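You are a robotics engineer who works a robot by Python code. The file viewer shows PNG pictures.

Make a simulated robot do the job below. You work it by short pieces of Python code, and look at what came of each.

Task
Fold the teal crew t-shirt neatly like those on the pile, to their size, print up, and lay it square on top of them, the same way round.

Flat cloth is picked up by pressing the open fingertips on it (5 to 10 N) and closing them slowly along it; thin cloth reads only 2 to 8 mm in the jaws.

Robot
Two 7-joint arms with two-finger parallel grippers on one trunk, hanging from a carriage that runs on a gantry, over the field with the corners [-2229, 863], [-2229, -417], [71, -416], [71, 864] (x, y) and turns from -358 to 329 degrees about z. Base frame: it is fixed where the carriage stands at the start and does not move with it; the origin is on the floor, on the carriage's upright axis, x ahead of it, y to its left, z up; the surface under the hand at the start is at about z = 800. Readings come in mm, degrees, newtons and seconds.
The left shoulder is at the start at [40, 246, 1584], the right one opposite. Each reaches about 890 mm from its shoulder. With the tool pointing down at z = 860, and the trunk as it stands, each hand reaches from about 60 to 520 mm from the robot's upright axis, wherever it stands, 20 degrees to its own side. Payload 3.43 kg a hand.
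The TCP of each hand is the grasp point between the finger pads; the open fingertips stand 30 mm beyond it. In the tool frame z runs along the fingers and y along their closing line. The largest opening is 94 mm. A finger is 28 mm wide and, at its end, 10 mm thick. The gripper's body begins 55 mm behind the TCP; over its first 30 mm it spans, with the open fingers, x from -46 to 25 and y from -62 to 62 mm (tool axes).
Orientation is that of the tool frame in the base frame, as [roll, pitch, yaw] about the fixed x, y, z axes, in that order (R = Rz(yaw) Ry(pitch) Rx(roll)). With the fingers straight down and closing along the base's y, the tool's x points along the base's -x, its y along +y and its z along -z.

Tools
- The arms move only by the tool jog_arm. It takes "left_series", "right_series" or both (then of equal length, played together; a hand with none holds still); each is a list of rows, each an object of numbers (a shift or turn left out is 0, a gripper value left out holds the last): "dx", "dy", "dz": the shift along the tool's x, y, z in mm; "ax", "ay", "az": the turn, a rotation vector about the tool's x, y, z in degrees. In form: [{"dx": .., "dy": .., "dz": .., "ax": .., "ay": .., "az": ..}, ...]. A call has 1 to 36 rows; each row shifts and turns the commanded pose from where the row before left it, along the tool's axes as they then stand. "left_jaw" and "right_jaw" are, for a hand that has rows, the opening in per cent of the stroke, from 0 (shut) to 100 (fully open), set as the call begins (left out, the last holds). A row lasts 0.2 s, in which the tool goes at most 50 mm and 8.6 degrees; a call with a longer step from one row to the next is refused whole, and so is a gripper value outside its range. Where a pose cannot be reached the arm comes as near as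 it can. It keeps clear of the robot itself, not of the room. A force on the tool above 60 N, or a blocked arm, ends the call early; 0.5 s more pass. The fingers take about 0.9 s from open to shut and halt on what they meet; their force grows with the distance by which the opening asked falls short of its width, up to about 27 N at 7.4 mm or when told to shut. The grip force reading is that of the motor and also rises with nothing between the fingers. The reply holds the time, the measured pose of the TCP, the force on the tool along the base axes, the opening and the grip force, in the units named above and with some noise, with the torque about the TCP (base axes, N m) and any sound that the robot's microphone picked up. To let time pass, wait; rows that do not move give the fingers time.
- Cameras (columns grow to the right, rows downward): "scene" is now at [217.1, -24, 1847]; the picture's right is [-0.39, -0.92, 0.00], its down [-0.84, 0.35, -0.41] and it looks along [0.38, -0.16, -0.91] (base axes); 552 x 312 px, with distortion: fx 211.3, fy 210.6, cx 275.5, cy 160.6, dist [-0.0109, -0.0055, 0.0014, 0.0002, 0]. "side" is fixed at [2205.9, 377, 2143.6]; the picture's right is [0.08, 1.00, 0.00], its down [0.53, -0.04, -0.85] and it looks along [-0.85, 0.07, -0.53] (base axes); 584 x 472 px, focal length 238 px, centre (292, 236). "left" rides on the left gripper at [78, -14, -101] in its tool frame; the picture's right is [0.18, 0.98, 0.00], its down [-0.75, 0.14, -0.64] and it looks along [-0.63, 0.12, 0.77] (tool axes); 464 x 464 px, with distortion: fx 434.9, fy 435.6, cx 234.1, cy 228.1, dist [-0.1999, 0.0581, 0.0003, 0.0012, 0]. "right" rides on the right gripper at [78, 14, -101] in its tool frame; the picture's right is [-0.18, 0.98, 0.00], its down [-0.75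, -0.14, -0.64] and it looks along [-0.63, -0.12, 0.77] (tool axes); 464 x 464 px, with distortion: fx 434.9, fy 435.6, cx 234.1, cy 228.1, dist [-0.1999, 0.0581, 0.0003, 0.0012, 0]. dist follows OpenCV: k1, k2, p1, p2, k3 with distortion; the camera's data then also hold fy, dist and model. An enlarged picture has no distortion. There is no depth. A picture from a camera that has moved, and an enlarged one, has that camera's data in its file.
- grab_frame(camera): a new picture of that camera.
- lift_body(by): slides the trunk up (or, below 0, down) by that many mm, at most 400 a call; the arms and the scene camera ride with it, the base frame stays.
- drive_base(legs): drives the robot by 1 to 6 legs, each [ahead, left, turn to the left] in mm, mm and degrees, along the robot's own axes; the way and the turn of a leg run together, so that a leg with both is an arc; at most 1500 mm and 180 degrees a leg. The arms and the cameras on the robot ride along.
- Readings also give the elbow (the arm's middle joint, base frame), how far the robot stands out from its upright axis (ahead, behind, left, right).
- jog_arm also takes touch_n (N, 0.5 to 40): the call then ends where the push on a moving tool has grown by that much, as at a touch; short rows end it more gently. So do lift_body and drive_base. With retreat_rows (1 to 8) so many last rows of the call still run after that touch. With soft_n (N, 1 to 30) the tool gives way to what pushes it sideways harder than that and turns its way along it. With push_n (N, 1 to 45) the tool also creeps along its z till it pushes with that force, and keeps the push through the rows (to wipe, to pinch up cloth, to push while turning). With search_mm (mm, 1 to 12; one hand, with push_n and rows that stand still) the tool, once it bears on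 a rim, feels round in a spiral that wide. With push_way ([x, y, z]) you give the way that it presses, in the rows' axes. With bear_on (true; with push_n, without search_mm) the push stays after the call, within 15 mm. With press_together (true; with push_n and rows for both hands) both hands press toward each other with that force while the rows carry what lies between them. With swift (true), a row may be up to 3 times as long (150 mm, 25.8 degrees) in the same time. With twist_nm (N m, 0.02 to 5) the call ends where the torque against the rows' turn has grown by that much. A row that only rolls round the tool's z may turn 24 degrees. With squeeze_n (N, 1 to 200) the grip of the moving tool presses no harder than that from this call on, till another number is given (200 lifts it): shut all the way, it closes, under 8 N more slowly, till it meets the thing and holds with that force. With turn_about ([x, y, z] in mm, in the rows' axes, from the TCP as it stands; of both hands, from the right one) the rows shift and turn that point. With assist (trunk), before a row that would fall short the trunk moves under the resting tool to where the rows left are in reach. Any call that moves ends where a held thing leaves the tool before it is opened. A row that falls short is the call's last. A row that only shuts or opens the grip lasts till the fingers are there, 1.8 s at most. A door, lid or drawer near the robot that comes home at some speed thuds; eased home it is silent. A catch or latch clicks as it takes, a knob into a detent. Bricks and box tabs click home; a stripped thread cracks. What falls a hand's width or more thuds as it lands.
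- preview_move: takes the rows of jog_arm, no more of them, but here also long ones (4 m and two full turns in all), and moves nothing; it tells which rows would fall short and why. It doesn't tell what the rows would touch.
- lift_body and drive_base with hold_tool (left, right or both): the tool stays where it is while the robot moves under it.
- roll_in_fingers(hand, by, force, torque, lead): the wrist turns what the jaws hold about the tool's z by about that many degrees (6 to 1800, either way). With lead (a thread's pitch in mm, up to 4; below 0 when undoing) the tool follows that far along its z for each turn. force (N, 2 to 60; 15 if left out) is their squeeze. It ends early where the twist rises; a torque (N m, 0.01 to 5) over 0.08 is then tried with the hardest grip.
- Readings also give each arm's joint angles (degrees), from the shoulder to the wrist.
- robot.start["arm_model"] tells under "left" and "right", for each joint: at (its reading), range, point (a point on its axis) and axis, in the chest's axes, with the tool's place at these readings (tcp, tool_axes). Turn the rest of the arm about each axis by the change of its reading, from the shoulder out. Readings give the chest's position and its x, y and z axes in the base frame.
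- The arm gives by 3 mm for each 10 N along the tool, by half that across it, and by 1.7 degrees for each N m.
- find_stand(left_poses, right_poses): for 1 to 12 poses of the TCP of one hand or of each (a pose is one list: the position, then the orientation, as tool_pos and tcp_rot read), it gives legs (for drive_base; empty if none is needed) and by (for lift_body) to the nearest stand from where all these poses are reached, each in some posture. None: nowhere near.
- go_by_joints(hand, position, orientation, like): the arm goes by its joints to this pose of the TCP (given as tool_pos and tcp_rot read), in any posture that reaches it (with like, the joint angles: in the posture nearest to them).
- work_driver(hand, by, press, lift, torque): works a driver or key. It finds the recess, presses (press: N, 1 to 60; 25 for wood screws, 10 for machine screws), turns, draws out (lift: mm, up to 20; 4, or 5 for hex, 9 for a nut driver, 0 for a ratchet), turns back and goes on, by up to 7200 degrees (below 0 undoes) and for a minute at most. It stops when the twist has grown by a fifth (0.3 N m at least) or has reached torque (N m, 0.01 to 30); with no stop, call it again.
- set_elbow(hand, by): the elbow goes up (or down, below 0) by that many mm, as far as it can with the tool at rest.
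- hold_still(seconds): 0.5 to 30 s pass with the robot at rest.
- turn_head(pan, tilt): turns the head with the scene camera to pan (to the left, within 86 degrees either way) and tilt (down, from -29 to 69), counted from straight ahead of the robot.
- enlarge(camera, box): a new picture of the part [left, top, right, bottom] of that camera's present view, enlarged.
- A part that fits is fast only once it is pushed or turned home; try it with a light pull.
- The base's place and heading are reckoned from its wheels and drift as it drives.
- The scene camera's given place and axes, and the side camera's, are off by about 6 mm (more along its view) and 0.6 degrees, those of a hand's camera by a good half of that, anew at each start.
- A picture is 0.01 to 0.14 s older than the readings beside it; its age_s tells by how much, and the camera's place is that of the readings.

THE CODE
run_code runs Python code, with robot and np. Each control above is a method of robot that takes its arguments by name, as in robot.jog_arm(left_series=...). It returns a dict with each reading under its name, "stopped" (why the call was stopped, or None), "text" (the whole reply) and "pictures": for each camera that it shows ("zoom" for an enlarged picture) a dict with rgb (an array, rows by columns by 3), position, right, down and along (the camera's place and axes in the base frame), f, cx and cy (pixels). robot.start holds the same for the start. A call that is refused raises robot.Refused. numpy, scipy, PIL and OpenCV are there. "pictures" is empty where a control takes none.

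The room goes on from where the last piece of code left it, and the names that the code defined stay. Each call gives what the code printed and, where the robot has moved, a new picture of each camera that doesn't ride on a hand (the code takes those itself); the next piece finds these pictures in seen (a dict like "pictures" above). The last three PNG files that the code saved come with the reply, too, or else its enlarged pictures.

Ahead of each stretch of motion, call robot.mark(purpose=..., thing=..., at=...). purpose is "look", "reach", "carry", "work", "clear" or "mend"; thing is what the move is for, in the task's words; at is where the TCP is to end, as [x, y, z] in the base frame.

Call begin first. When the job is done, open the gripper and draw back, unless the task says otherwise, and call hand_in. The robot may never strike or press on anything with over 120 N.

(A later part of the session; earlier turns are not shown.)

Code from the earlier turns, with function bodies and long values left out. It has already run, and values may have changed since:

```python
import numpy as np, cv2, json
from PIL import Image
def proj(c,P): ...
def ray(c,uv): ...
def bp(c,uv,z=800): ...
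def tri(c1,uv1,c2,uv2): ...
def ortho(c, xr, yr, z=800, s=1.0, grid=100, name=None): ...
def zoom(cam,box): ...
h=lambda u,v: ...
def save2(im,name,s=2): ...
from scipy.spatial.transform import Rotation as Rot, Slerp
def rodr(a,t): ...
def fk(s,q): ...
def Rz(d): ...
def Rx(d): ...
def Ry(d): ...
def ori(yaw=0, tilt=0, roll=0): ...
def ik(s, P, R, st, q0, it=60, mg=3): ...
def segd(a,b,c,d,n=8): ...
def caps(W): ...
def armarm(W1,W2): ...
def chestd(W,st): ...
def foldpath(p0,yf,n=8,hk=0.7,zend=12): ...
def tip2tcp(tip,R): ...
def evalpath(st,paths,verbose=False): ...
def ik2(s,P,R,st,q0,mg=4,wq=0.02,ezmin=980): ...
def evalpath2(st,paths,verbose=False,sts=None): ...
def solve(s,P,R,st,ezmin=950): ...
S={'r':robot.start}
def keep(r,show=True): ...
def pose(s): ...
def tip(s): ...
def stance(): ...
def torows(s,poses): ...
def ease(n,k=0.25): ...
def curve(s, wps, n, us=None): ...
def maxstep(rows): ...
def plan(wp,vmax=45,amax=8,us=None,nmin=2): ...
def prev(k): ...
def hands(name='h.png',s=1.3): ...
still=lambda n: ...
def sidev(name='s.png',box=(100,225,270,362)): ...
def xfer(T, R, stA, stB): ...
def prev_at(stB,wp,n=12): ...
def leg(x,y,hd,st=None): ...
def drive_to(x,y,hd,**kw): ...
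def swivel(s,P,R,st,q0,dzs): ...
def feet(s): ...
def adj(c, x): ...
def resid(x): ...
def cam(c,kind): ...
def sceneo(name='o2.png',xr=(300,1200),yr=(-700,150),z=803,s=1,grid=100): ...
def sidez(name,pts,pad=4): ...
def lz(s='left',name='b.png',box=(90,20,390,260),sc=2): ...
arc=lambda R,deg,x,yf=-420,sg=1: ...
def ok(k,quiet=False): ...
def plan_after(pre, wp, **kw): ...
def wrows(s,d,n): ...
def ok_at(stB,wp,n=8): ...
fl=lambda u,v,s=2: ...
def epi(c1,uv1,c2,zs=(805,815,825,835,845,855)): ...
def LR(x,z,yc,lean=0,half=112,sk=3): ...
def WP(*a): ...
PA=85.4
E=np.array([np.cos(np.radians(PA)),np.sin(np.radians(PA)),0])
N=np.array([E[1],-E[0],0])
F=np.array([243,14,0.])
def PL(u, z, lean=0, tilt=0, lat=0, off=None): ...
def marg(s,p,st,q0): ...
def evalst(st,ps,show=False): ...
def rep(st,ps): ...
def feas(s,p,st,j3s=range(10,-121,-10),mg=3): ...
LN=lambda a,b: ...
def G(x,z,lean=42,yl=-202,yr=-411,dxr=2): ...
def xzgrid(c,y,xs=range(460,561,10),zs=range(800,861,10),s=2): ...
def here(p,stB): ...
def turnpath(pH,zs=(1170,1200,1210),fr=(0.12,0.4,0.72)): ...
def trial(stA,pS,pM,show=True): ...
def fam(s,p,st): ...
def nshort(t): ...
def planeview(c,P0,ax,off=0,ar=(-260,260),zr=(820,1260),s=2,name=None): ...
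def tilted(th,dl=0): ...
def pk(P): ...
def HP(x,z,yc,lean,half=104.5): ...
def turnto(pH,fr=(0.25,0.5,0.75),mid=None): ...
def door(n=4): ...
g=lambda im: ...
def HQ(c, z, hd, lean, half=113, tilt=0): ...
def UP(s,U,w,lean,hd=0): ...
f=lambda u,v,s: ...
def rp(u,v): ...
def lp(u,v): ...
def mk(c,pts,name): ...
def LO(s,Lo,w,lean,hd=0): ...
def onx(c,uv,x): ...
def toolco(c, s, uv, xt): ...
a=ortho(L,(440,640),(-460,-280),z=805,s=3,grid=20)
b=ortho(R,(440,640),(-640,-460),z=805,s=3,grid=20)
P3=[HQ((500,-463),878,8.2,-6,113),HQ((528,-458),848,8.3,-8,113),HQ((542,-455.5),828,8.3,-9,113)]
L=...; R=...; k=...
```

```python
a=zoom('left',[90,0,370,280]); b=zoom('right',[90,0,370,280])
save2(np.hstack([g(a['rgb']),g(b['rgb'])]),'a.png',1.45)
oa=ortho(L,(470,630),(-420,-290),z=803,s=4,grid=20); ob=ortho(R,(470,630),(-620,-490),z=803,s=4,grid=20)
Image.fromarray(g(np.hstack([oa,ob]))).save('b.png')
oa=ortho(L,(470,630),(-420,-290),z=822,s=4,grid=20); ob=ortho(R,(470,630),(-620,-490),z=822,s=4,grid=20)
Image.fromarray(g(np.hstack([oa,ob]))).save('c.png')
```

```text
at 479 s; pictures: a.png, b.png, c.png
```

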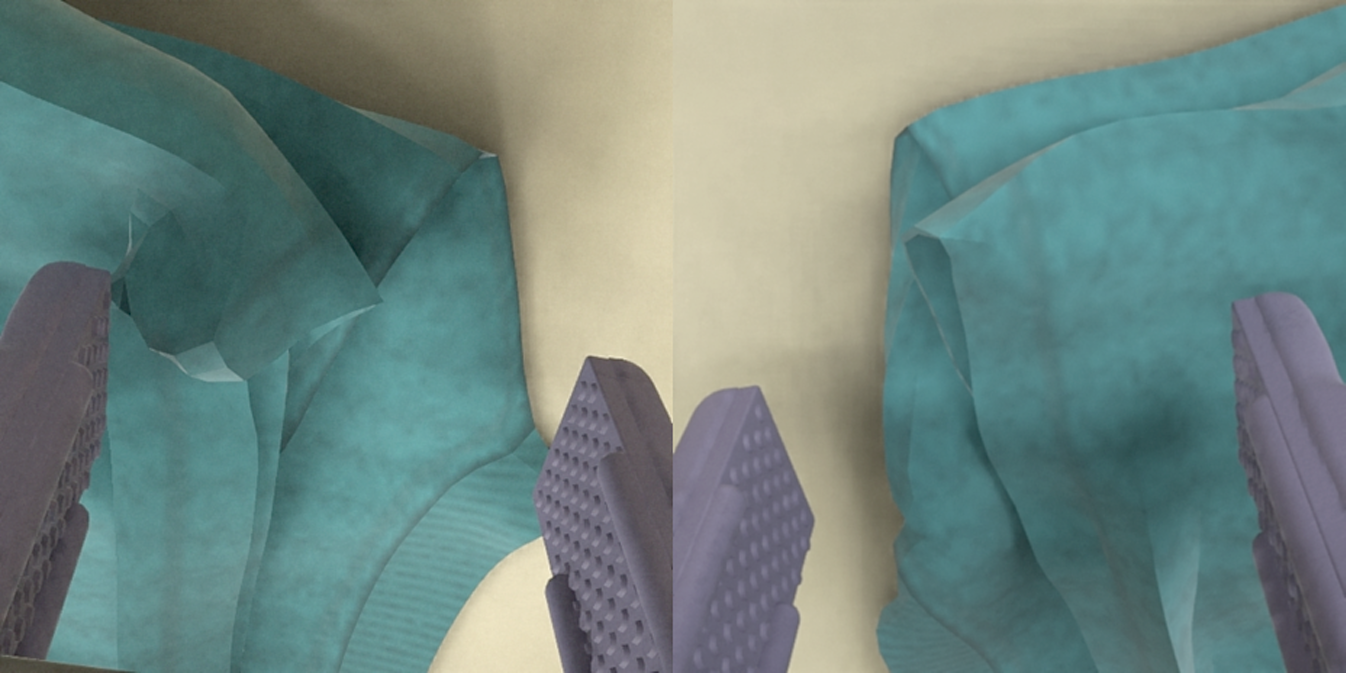

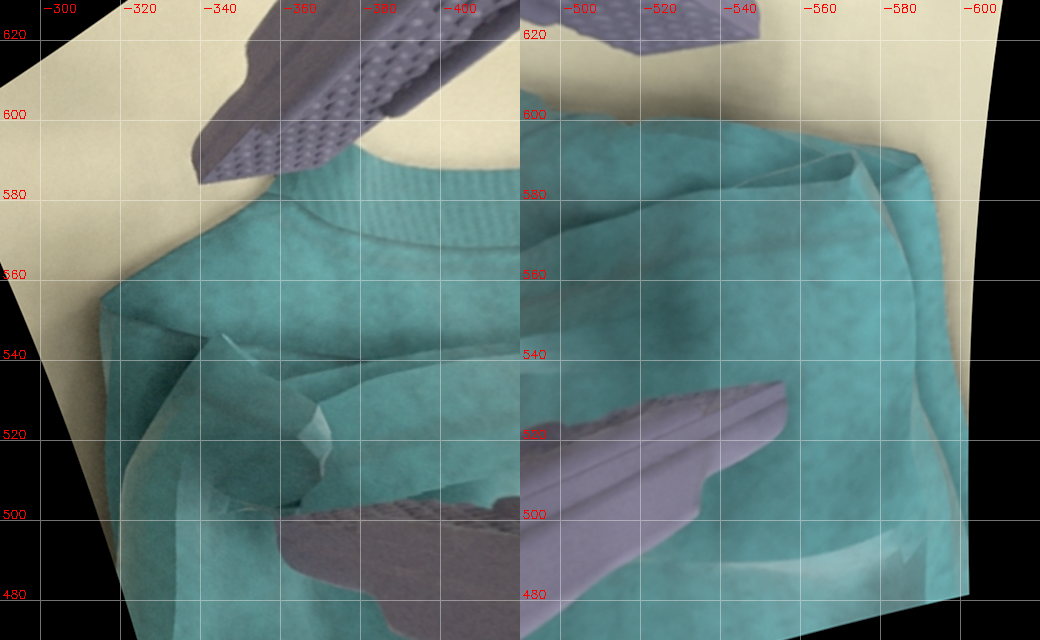

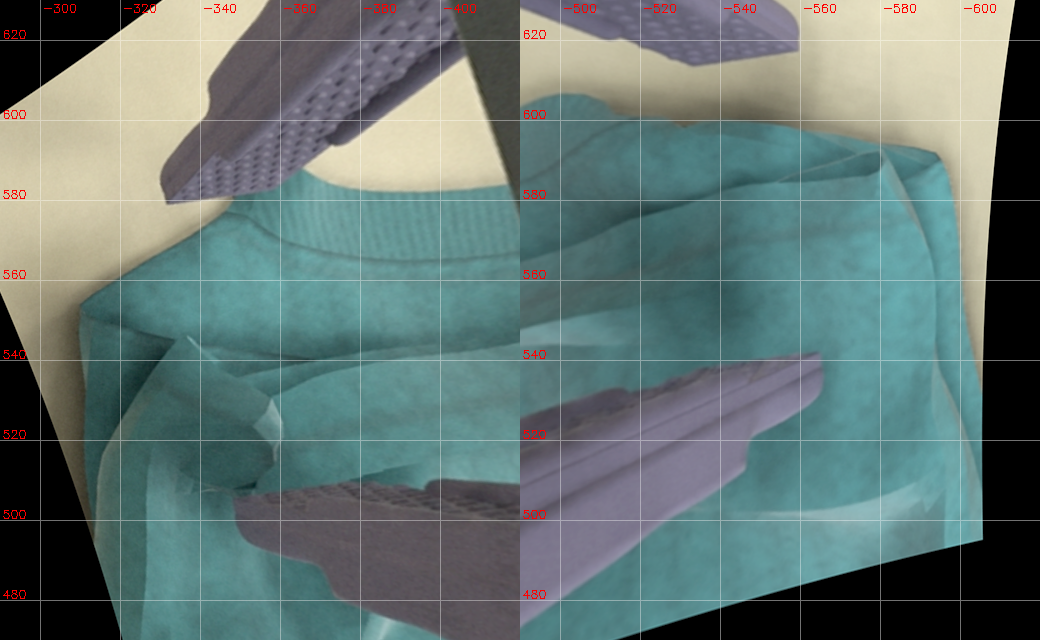

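```python
robot.mark(purpose='reach',thing='teal crew t-shirt (shoulder corners, all layers)',at=[551,-349,836])
def G(s,T,hd,lean): return (np.array(T,float),Rz(hd)@Ry(-lean)@ori(-90 if s=='left' else 90))
k=plan_after({'left':still(1),'right':still(1)},{'left':[G('left',[547,-350,810],10,-8)],'right':[G('right',[574,-555,810],7,-9)]},vmax=8,amax=3)
if ok(k):
    keep(robot.jog_arm(**k,left_jaw=88,right_jaw=71,squeeze_n=200))
    keep(robot.jog_arm(left_series=still(6),right_series=still(6),push_n=6))
    L,R=hands('h.png',1.3)
    sz=sidez('s.png',[[480,-620,800],[630,-620,800],[630,-300,800],[480,-300,860],[480,-620,860]])
```

```text
rows 4 every row is in reach
stopped: None t 480.6 base [54.7, -411.7, -0.0] chest [58.3, -411.9, 1411.6]
  left tip [ 547.4 -350.3  810. ] rot [-171.9, 0.1, 99.8] F [0.0, 0.8, 0.9] w 83.1 g 0.1 q [  69.   -0. -122.   46.  -56.   12.   64.] el [408.0, -195.0, 1274.0]
  right tip [ 573.7 -555.4  809.7] rot [170.7, 0.3, -83.1] F [0.7, 0.5, 0.8] w 66.8 g 0.1 q [  66.    4. -116.   36.  -63.   11.   32.] el [404.0, -651.0, 1263.0]
stopped: None t 482.3 base [54.7, -411.7, -0.0] chest [58.5, -411.9, 1411.6]
  left tip [ 547.1 -350.2  806.1] rot [-172.1, 0.0, 99.9] F [-0.9, -0.2, 5.5] w 83.0 g 0.1 q [  68.   -1. -122.   46.  -56.   12.   64.] el [407.0, -197.0, 1271.0]
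  right tip [ 573.5 -555.2  806.9] rot [170.9, 0.2, -83.1] F [-1.3, -0.1, 4.9] w 66.5 g 0.0 q [  66.    3. -116.   36.  -62.   11.   32.] el [403.0, -650.0, 1261.0]
at 482 s; pictures: scene, side, h.png, s.png
```

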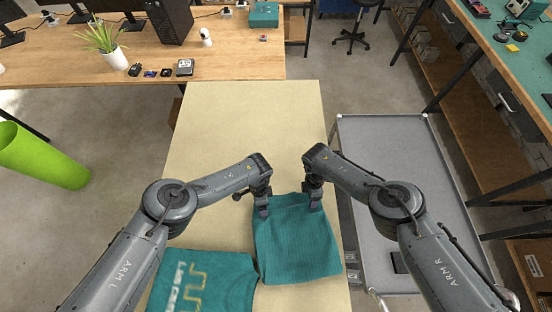

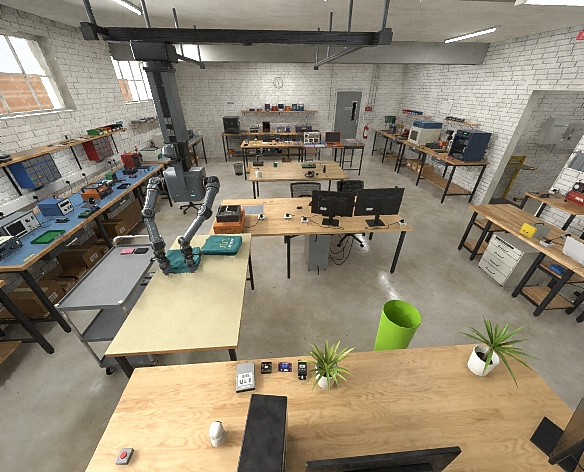

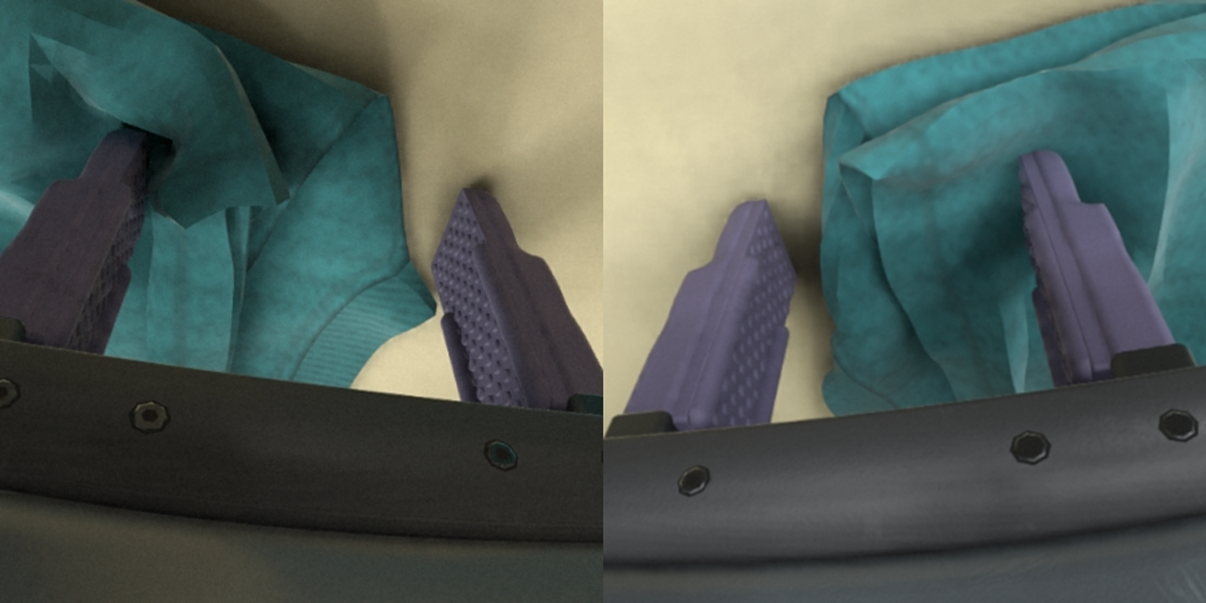

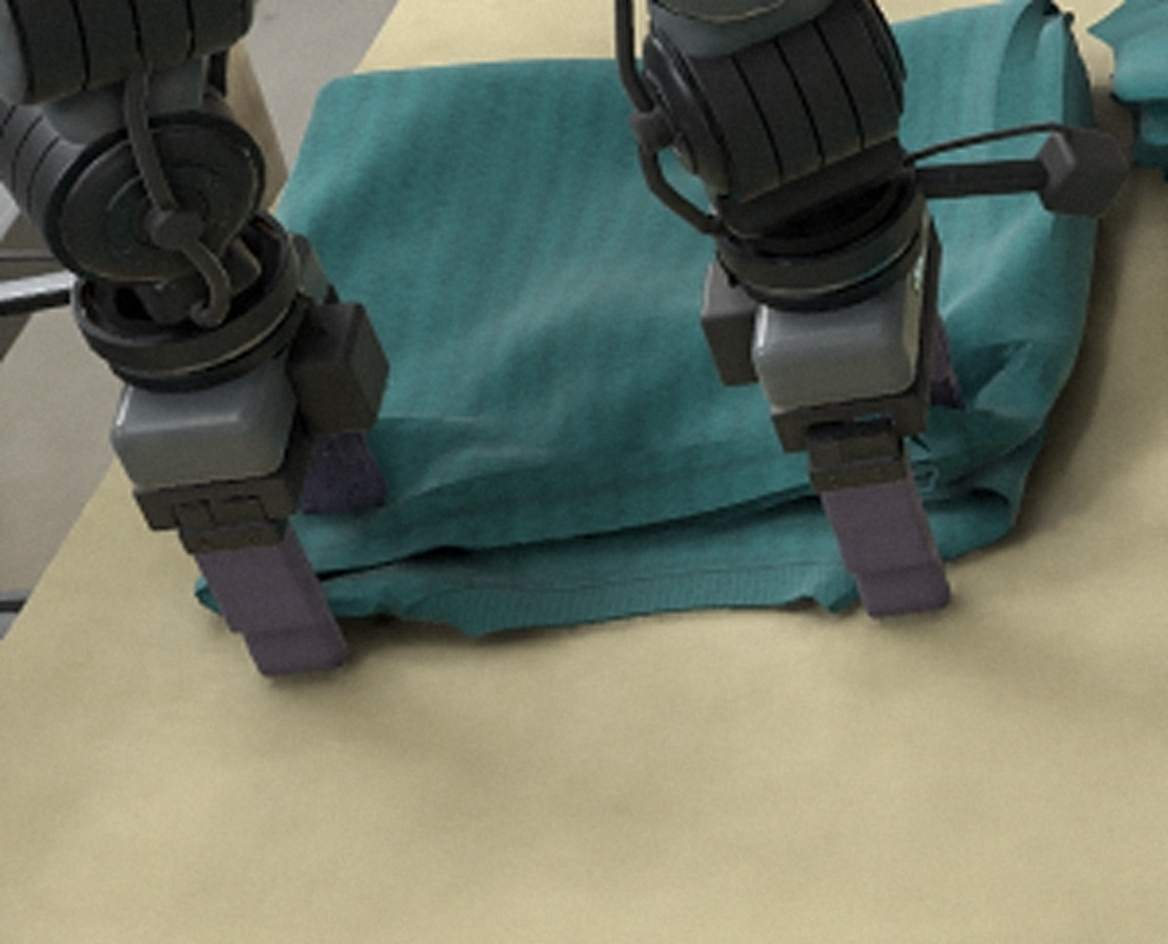

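```python
robot.mark(purpose='work',thing='teal crew t-shirt (shoulder corners, all layers)',at=[552,-349,835])
k=plan({'left':[G('left',[545,-350.5,805.2],10,-10.5)],'right':[G('right',[572,-555.3,805.9],7,-12)]},vmax=8,amax=3,nmin=6)
if ok(k):
    keep(robot.jog_arm(**k,left_jaw=55,right_jaw=46,squeeze_n=7))
    L,R=hands('h.png',1.3)
    sz=sidez('s.png',[[480,-620,800],[630,-620,800],[630,-300,800],[480,-300,860],[480,-620,860]])
```

```text
rows 6 every row is in reach
stopped: None t 484.1 base [54.7, -411.7, -0.0] chest [59.3, -411.9, 1411.6]
  left tip [ 548.4 -350.2  806.1] rot [-170.0, -0.1, 100.1] F [1.7, 0.9, 7.9] w 61.4 g 1.2 q [  68.   -3. -123.   41.  -57.   16.   62.] el [404.0, -208.0, 1267.0]
  right tip [ 574.5 -555.   806.4] rot [168.2, 0.0, -83.0] F [0.0, 0.4, 3.7] w 43.4 g 0.3 q [  64.   -4. -122.   23.  -64.   20.   28.] el [394.0, -611.0, 1251.0]
at 486 s; pictures: scene, side, h.png, s.png
```

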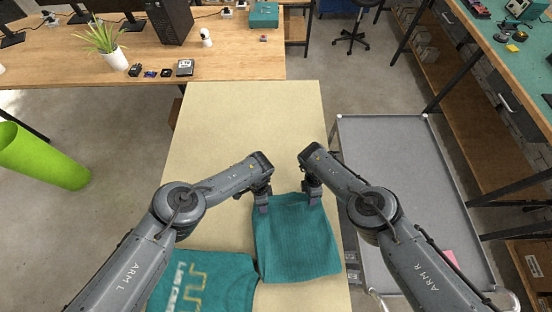

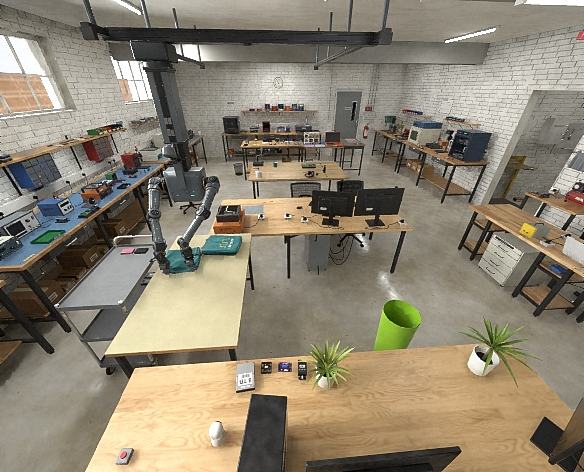

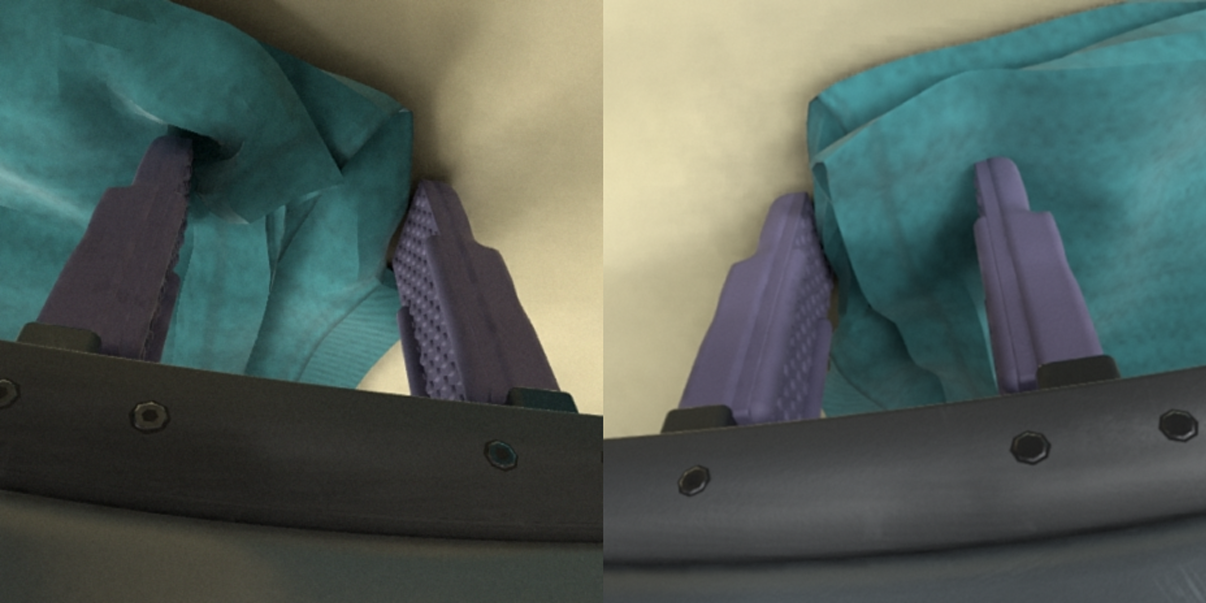

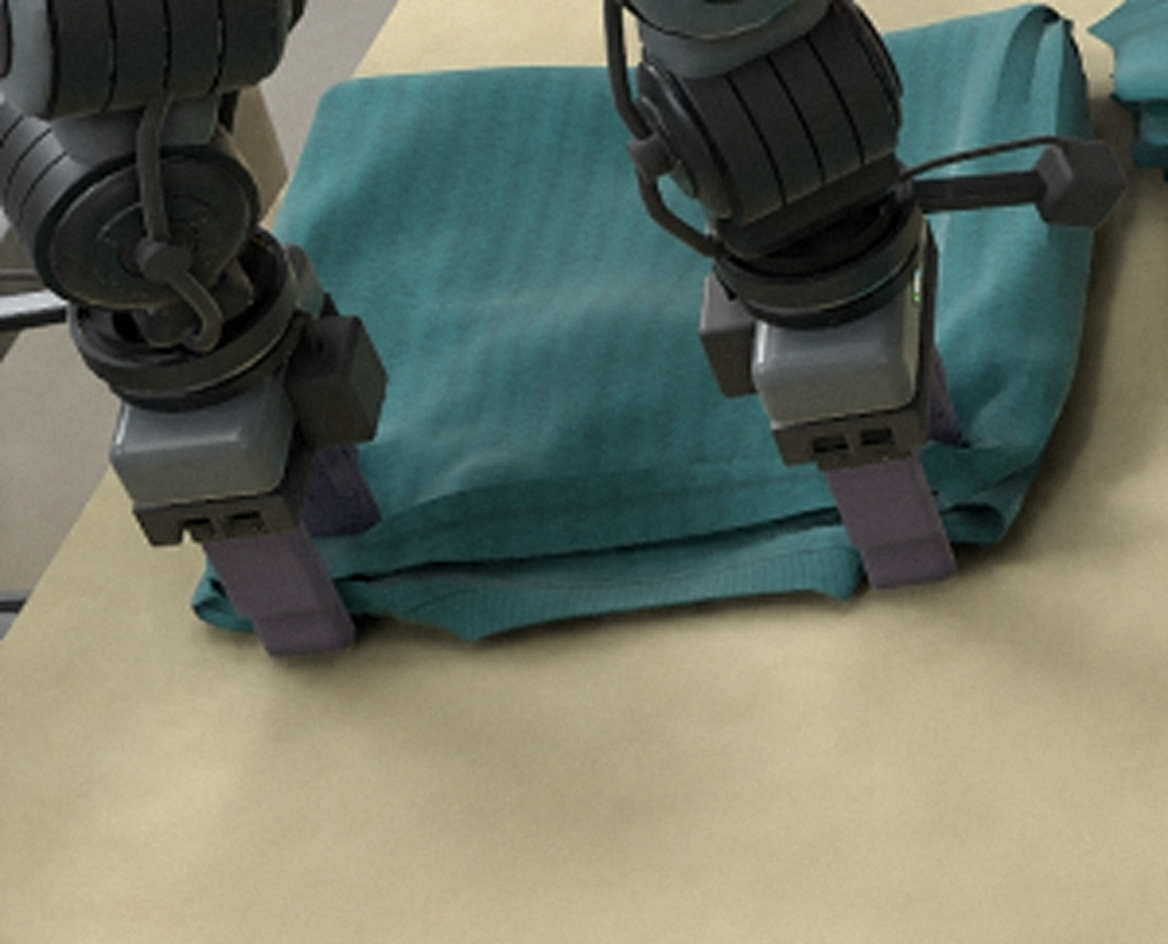

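```python
keep(robot.jog_arm(left_series=still(10),right_series=still(10),left_jaw=0,right_jaw=0,squeeze_n=12,push_n=5))
L,R=hands('h.png',1.3)
sz=sidez('s.png',[[480,-620,800],[630,-620,800],[630,-300,800],[480,-300,860],[480,-620,860]])
```

```text
stopped: None t 494.5 base [54.7, -411.7, -0.0] chest [58.6, -412.0, 1411.6]
  left tip [ 544.7 -351.8  808.8] rot [-168.8, 0.0, 99.9] F [-2.0, -1.7, 6.5] w 14.5 g 11.0 q [  68.   -3. -123.   40.  -58.   17.   61.] el [404.0, -211.0, 1268.0]
  right tip [ 572.2 -555.4  809.2] rot [167.8, 0.0, -83.2] F [-1.0, -0.1, 6.3] w 10.0 g 11.7 q [  64.   -3. -119.   22.  -66.   19.   27.] el [394.0, -611.0, 1251.0]
at 496 s; pictures: scene, side, h.png, s.png
```

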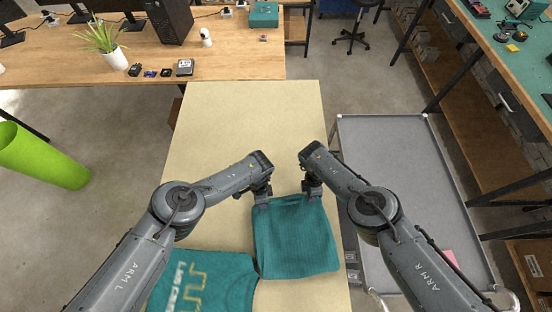

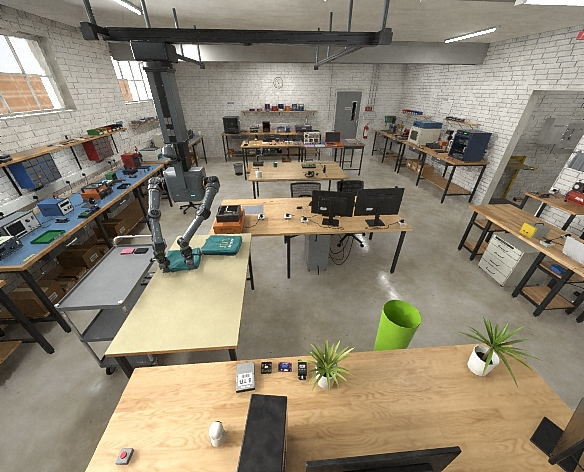

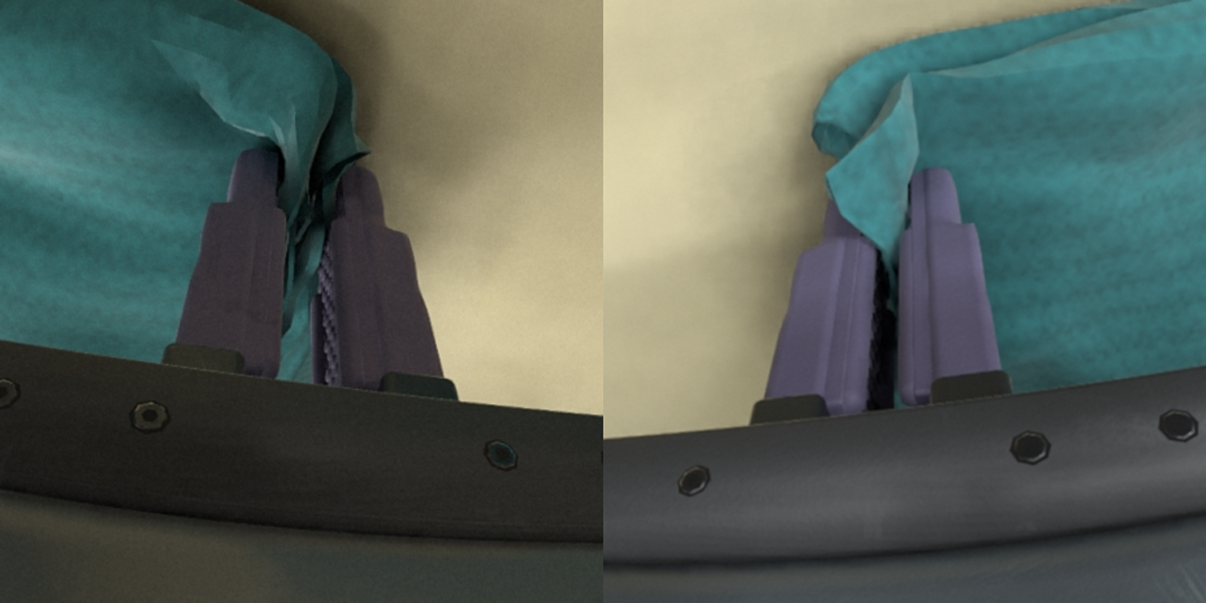

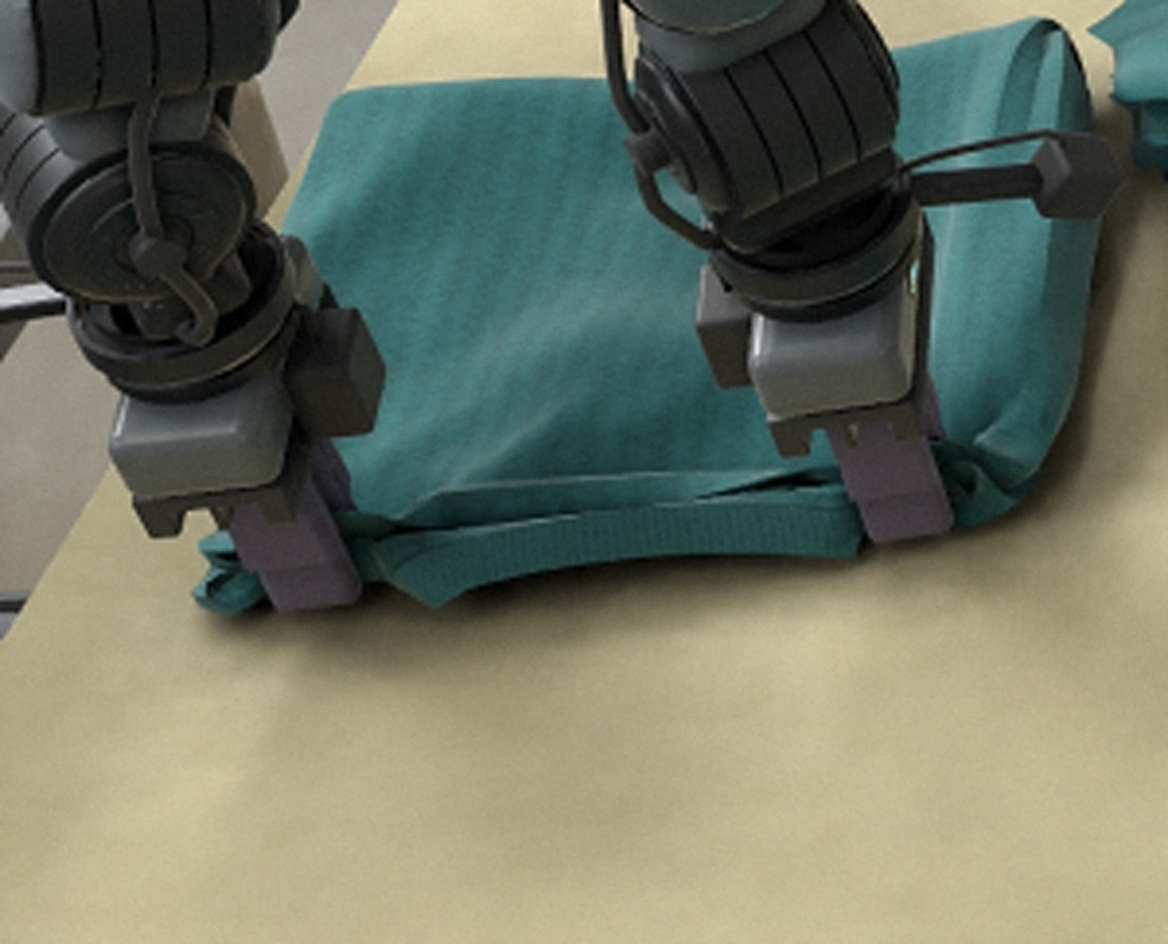

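```python
robot.mark(purpose='carry',thing='teal crew t-shirt (folded)',at=[535,-457,915])
cL,cR=tip('left'),tip('right'); print(np.linalg.norm(cL-cR),np.degrees(np.arctan2(*(cR-cL)[[0,1]]*[1,-1])))
k=plan_after({'left':still(2),'right':still(2)},WP(HQ((552,-454.5),835,8,-10,103),HQ((530,-457.5),885,8,-4,103.5)),vmax=11,amax=3)
if ok(k):
    keep(robot.jog_arm(**k,left_jaw=0,right_jaw=0,squeeze_n=200))
    L,R=hands('h.png',1.3)
    sz=sidez('s.png',[[300,-660,800],[630,-660,800],[630,-280,800],[300,-280,930],[300,-660,930]])
```

```text
205.40452361066687 7.706699364711068
rows 12 every row is in reach
stopped: None t 498.6 base [54.7, -411.7, -0.0] chest [58.3, -411.9, 1411.6]
  left tip [ 515.5 -354.1  883.3] rot [-176.5, -0.1, 98.1] F [-0.1, -1.0, -2.1] w 8.2 g 25.4 q [  77.   11. -115.   76.  -62.   -3.   75.] el [425.0, -130.0, 1321.0]
  right tip [ 543.8 -560.6  883.9] rot [175.8, 0.0, -82.0] F [1.4, 0.8, -0.5] w 7.5 g 19.9 q [  72.   22. -104.   73.  -68.   -8.   43.] el [404.0, -758.0, 1302.0]
at 499 s; pictures: scene, side, h.png, s.png
```

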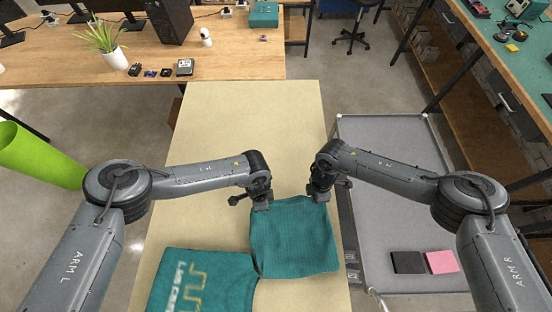

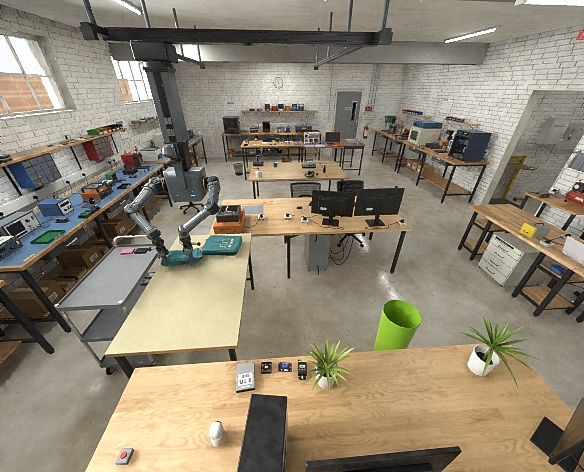

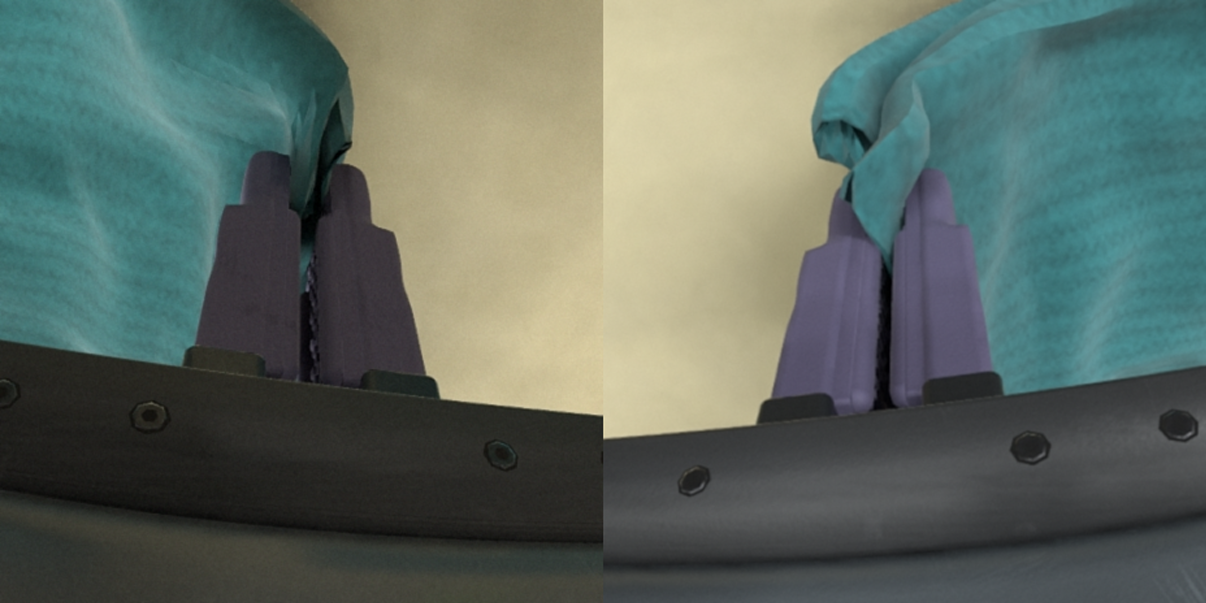

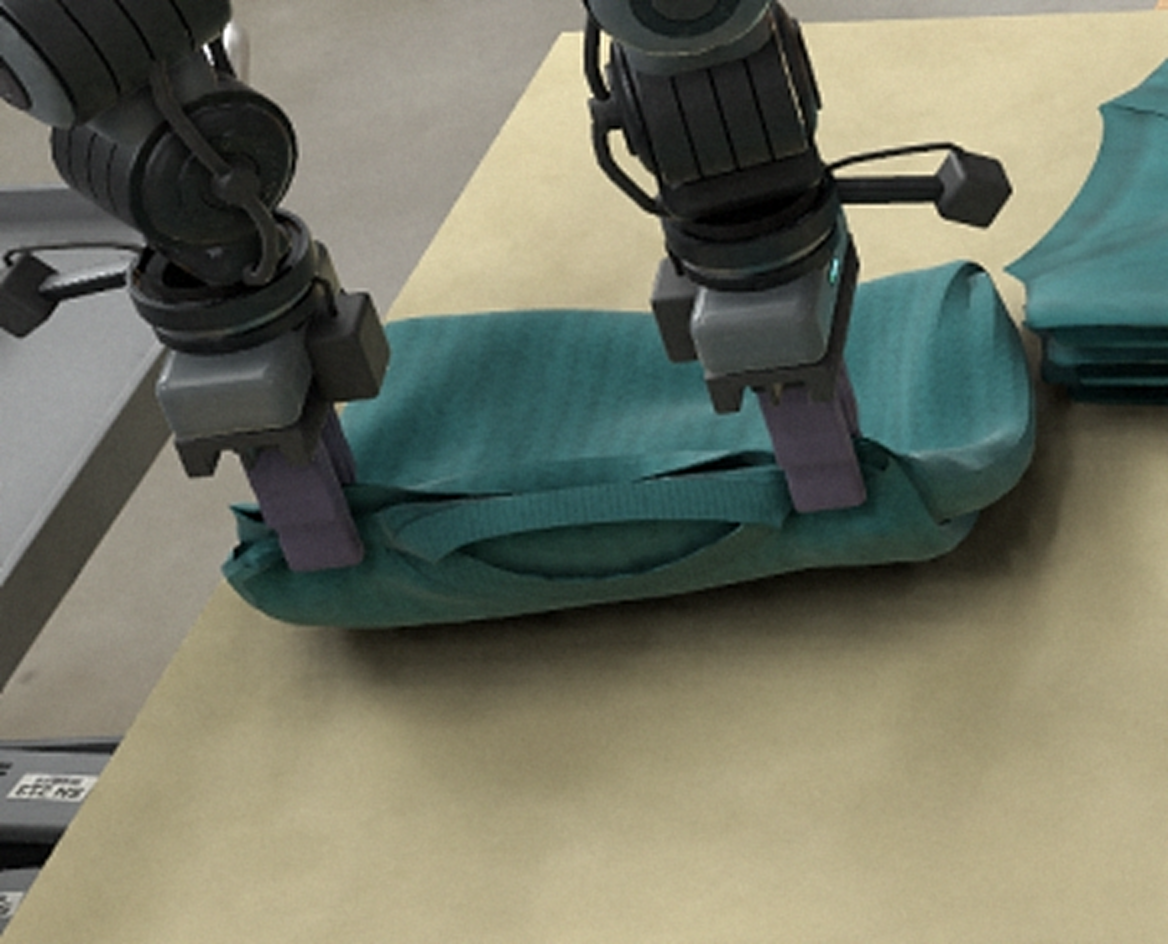

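```python
print(F,E,N,PA)
def PQ(u,z,lean=0,lat=0,half=103.5,hd=None):
    c=F+u*E+lat*N; return HQ(c[:2],z,PA if hd is None else hd,lean,half)
def rel(stB,a,l,z,dh,lean=0):
    hd=np.radians(stB[3]); c=(stB[0]+a*np.cos(hd)-l*np.sin(hd),stB[1]+a*np.sin(hd)+l*np.cos(hd)); return HQ(c,z,stB[3]+dh,lean,103.5)
for stB in [(60,-415,1626,85),(60,-415,1626,70),(60,-415,1626,55),(0,-415,1626,55),(-40,-415,1626,45),(60,-415,1560,70)]:
  for le in (0,25):
    print(stB,le,end=' ')
    dz=stB[2]-1626
    ok_at(stB,WP(rel(stB,400,-60,1240+dz,8),PQ(0,1190,0),PQ(-100,1070,le*.3),PQ(-200,970,le*.6),PQ(-295,872,le)),n=36)
```

```text
[243.  14.   0.] [0.08019892 0.99677888 0.        ] [ 0.99677888 -0.08019892  0.        ] 85.4
(60, -415, 1626, 85) 0 rows 36 every row is in reach
(60, -415, 1626, 85) 25 rows 36 every row is in reach
(60, -415, 1626, 70) 0 rows 36 every row is in reach
(60, -415, 1626, 70) 25 rows 36 every row is in reach
(60, -415, 1626, 55) 0 rows 36 every row is in reach
(60, -415, 1626, 55) 25 rows 36 every row is in reach
(0, -415, 1626, 55) 0 rows 36 every row is in reach
(0, -415, 1626, 55) 25 rows 36 every row is in reach
(-40, -415, 1626, 45) 0 rows 36 every row is in reach
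(-40, -415, 1626, 45) 25 rows 36 every row is in reach
(60, -415, 1560, 70) 0 rows 36 every row is in reach
(60, -415, 1560, 70) 25 rows 36 every row is in reach
at 499 s; pictures: scene, side
```

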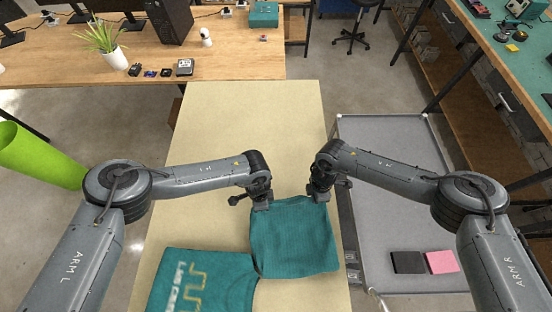

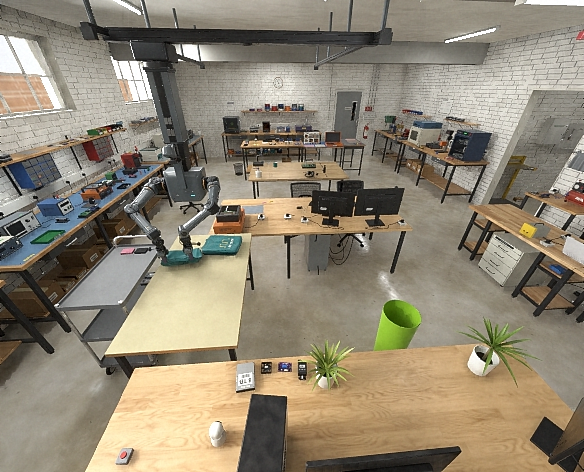

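```python
st=stance(); print(st)
stB=(60,-415,1626,70)
for p in (PQ(0,1190,0),PQ(-295,872,25)):
    for s in p:
        T,R_=xfer(*p[s],st,stB); print(s,p[s][0].round(0),'->',T.round(0),Rot.from_matrix(R_).as_euler('xyz',degrees=True).round(0))
print({k:v for k,v in S['r'].items() if 'stands' in k or 'out' in k})
print(S['r']['text'][-900:])
for stB in [(60,-415,1626,85),(60,-415,1626,70),(20,-415,1626,62)]:
  for le,ue in ((40,-300),(55,-300),(40,-370),(0,-340)):
    print(stB,le,ue,end=' ')
    ok_at(stB,WP(rel(stB,400,-60,1240,8),PQ(30,1190,0),PQ(-100,1070,le*.3),PQ(-200,970,le*.6),PQ(-295,868,le),PQ(ue,865,le)),n=36)
```

```text
(58.3, -411.9, 1411.6, np.float64(-0.057295760414500616))
left [ 140.   22. 1190.] -> [ 497. -338.  976.] [180.   0. 105.]
right [ 346.    6. 1190.] -> [ 551. -537.  976.] [180.   0. -75.]
left [ 116. -272.  872.] -> [ 212. -416.  658.] [155.   0. 105.]
right [ 323. -288.  872.] -> [ 267. -615.  658.] [-155.    0.  -75.]
{"left joints allow a turn about the tool's z of": [260.0, -110.0], "right joints allow a turn about the tool's z of": [140.0, -240.0], 'stands out': [580.0, 90.0, 360.0, 420.0]}
e: [-0.1, -1.0, -2.1]
left_wrist_torque: [0.0, -0.06, 0.0]
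left_grip_width: 8.2
left_grasp_force: 25.4
left_joint angles: [76.7, 10.9, -114.6, 76.2, -61.8, -3.1, 74.6]
left_elbow: [425.0, -130.0, 1321.0]
right_tool_pos: [546.0, -560.3, 913.8]
right_tcp_rot: [175.8, 0.0, -82.0]
right_ft_force: [1.4, 0.8, -0.5]
right_wrist_torque: [-0.08, 0.17, -0.05]
right_grip_width: 7.5
right_grasp_force: 19.9
right_joint angles: [71.6, 22.2, -103.6, 73.4, -68.5, -7.7, 43.4]
right_elbow: [404.0, -758.0, 1302.0]
left joints allow a turn about the tool's z of: [260.0, -110.0]
right joints allow a turn about the tool's z of: [140.0, -240.0]
trunk travel left (down, up): [-565.0, 216.0]
robot x, y, heading: [54.7, -411.7, -0.0]
stands out: [580.0, 90.0, 360.0, 420.0]
chest position: [58.3, -411.9, 1411.6]
chest axes: [[1.0, -0.001, -0.0001], [0.001, 1.0, 0.0], [0.0001, 0.0, 1.0]]
head pan, tilt: [0.0, 62.0]
(60, -415, 1626, 85) 40 -300 rows 36 left hand would fall short: row 32 (row 32: the arm would meet the robot's body; short by 6.0 mm and 1.0 degrees; the last pose is in reach with the trunk moved by -50.0 mm; with assist the robot looks for a place from which the r
(60, -415, 1626, 85) 55 -300 rows 36 left hand would fall short: row 29, 32, 33, 34, 35, 36 (row 29: the arm would meet the robot's body; short by 4.0 mm and 1.0 degrees; the last pose is in reach with the trunk moved by -150.0 mm; with assist the robot looks for a p
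(60, -415, 1626, 85) 40 -370 rows 36 left hand would fall short: row 29, 35, 36 (row 29: the arm would meet the robot's body; short by 6.0 mm and 1.0 degrees; the last pose is in reach with the trunk moved by -100.0 mm; with assist the robot looks for a place from wh
(60, -415, 1626, 85) 0 -340 rows 36 every row is in reach
(60, -415, 1626, 70) 40 -300 rows 36 left hand would fall short: row 32 (row 32: the arm would meet the robot's body; short by 4.0 mm and 0.0 degrees; the last pose is in reach with the trunk moved by -50.0 mm; with assist the robot looks for a place from which the r
(60, -415, 1626, 70) 55 -300 rows 36 left hand would fall short: row 30, 33, 34, 35, 36 (row 30: the arm would meet the robot's body; short by 17.0 mm and 3.0 degrees; the last pose is in reach with the trunk moved by -150.0 mm; with assist the robot looks for a plac
(60, -415, 1626, 70) 40 -370 rows 36 left hand would fall short: row 30 (row 30: the arm would meet the robot's body; short by 20.0 mm and 2.0 degrees; the last pose is in reach with the trunk moved by -100.0 mm; with assist the robot looks for a place from which the
(60, -415, 1626, 70) 0 -340 rows 36 every row is in reach
(20, -415, 1626, 62) 40 -300 rows 36 left hand would fall short: row 32 (row 32: the arm would meet the robot's body; short by 16.0 mm and 2.0 degrees; the last pose is in reach with the trunk moved by -50.0 mm; with assist the robot looks for a place from which the 
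(20, -415, 1626, 62) 55 -300 rows 36 left hand would fall short: row 29, 32, 33, 34, 35, 36 (row 29: the arm would meet the robot's body; short by 16.0 mm and 3.0 degrees; the last pose is in reach with the trunk moved by -150.0 mm; with assist the robot looks for a 
(20, -415, 1626, 62) 40 -370 rows 36 left hand would fall short: row 29, 32, 33, 34, 35, 36 (row 29: the arm would meet the robot's body; short by 14.0 mm and 1.0 degrees; the last pose is in reach with the trunk moved by -150.0 mm; with assist the robot looks for a 
(20, -415, 1626, 62) 0 -340 rows 36 every row is in reach
at 499 s; pictures: scene, side
```

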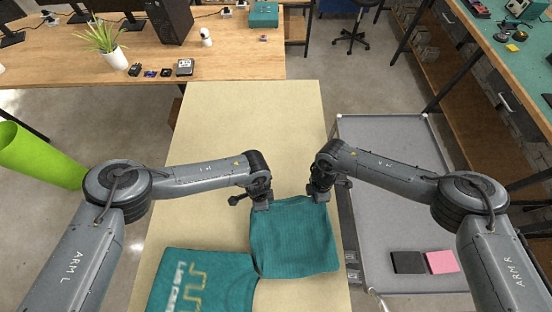

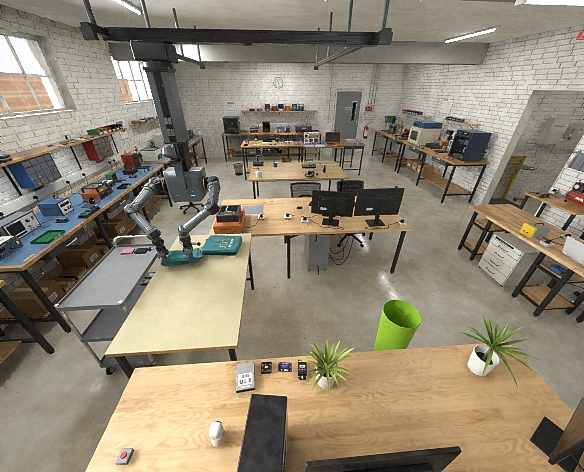

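```python
robot.mark(purpose='carry',thing='teal crew t-shirt (folded)',at=[505,-478,1240])
k=plan(WP(HQ((508,-466),945,9,-1,103.5),HQ((505,-476),1000,10,0,103.5)),vmax=16,amax=3)
if ok(k):
    keep(robot.jog_arm(**k))
    keep(robot.lift_body(by=212))
    L,R=hands('h.png',1.3)
    sz=sidez('s.png',[[500,-700,880],[500,-250,880],[500,-250,1270],[500,-700,1270]])
    c=robot.grab_frame(camera='scene')['pictures']['scene']
```

```text
rows 10 every row is in reach
stopped: None t 501.1 base [54.7, -411.7, -0.0] chest [58.3, -412.0, 1412.1]
  left tip [ 486.4 -374.1 1000. ] rot [179.9, 0.0, 99.9] F [0.8, -0.8, -1.2] w 8.2 g 24.9 q [  87.   15. -108.   97.  -72.   -5.   92.] el [433.0, -109.0, 1387.0]
  right tip [ 522.8 -578.   999.1] rot [180.0, 0.1, -79.7] F [-0.1, 0.4, -2.2] w 7.5 g 19.5 q [  86.   33. -105.   99.  -73.   -6.   55.] el [397.0, -818.0, 1382.0]
stopped: None t 504.8 base [54.7, -411.7, -0.0] chest [58.4, -411.9, 1623.3]
  left tip [ 486.4 -374.3 1210.9] rot [179.9, 0.0, 99.9] F [-0.8, -0.8, -2.6] w 8.2 g 25.7 q [  88.   14. -108.   97.  -72.   -5.   92.] el [433.0, -110.0, 1599.0]
  right tip [ 522.7 -578.  1210.4] rot [-179.6, 0.0, -79.8] F [1.3, -0.2, -1.3] w 7.5 g 19.4 q [  86.   33. -106.   99.  -73.   -6.   55.] el [396.0, -819.0, 1594.0]
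at 508 s; pictures: scene, side, h.png, s.png
```

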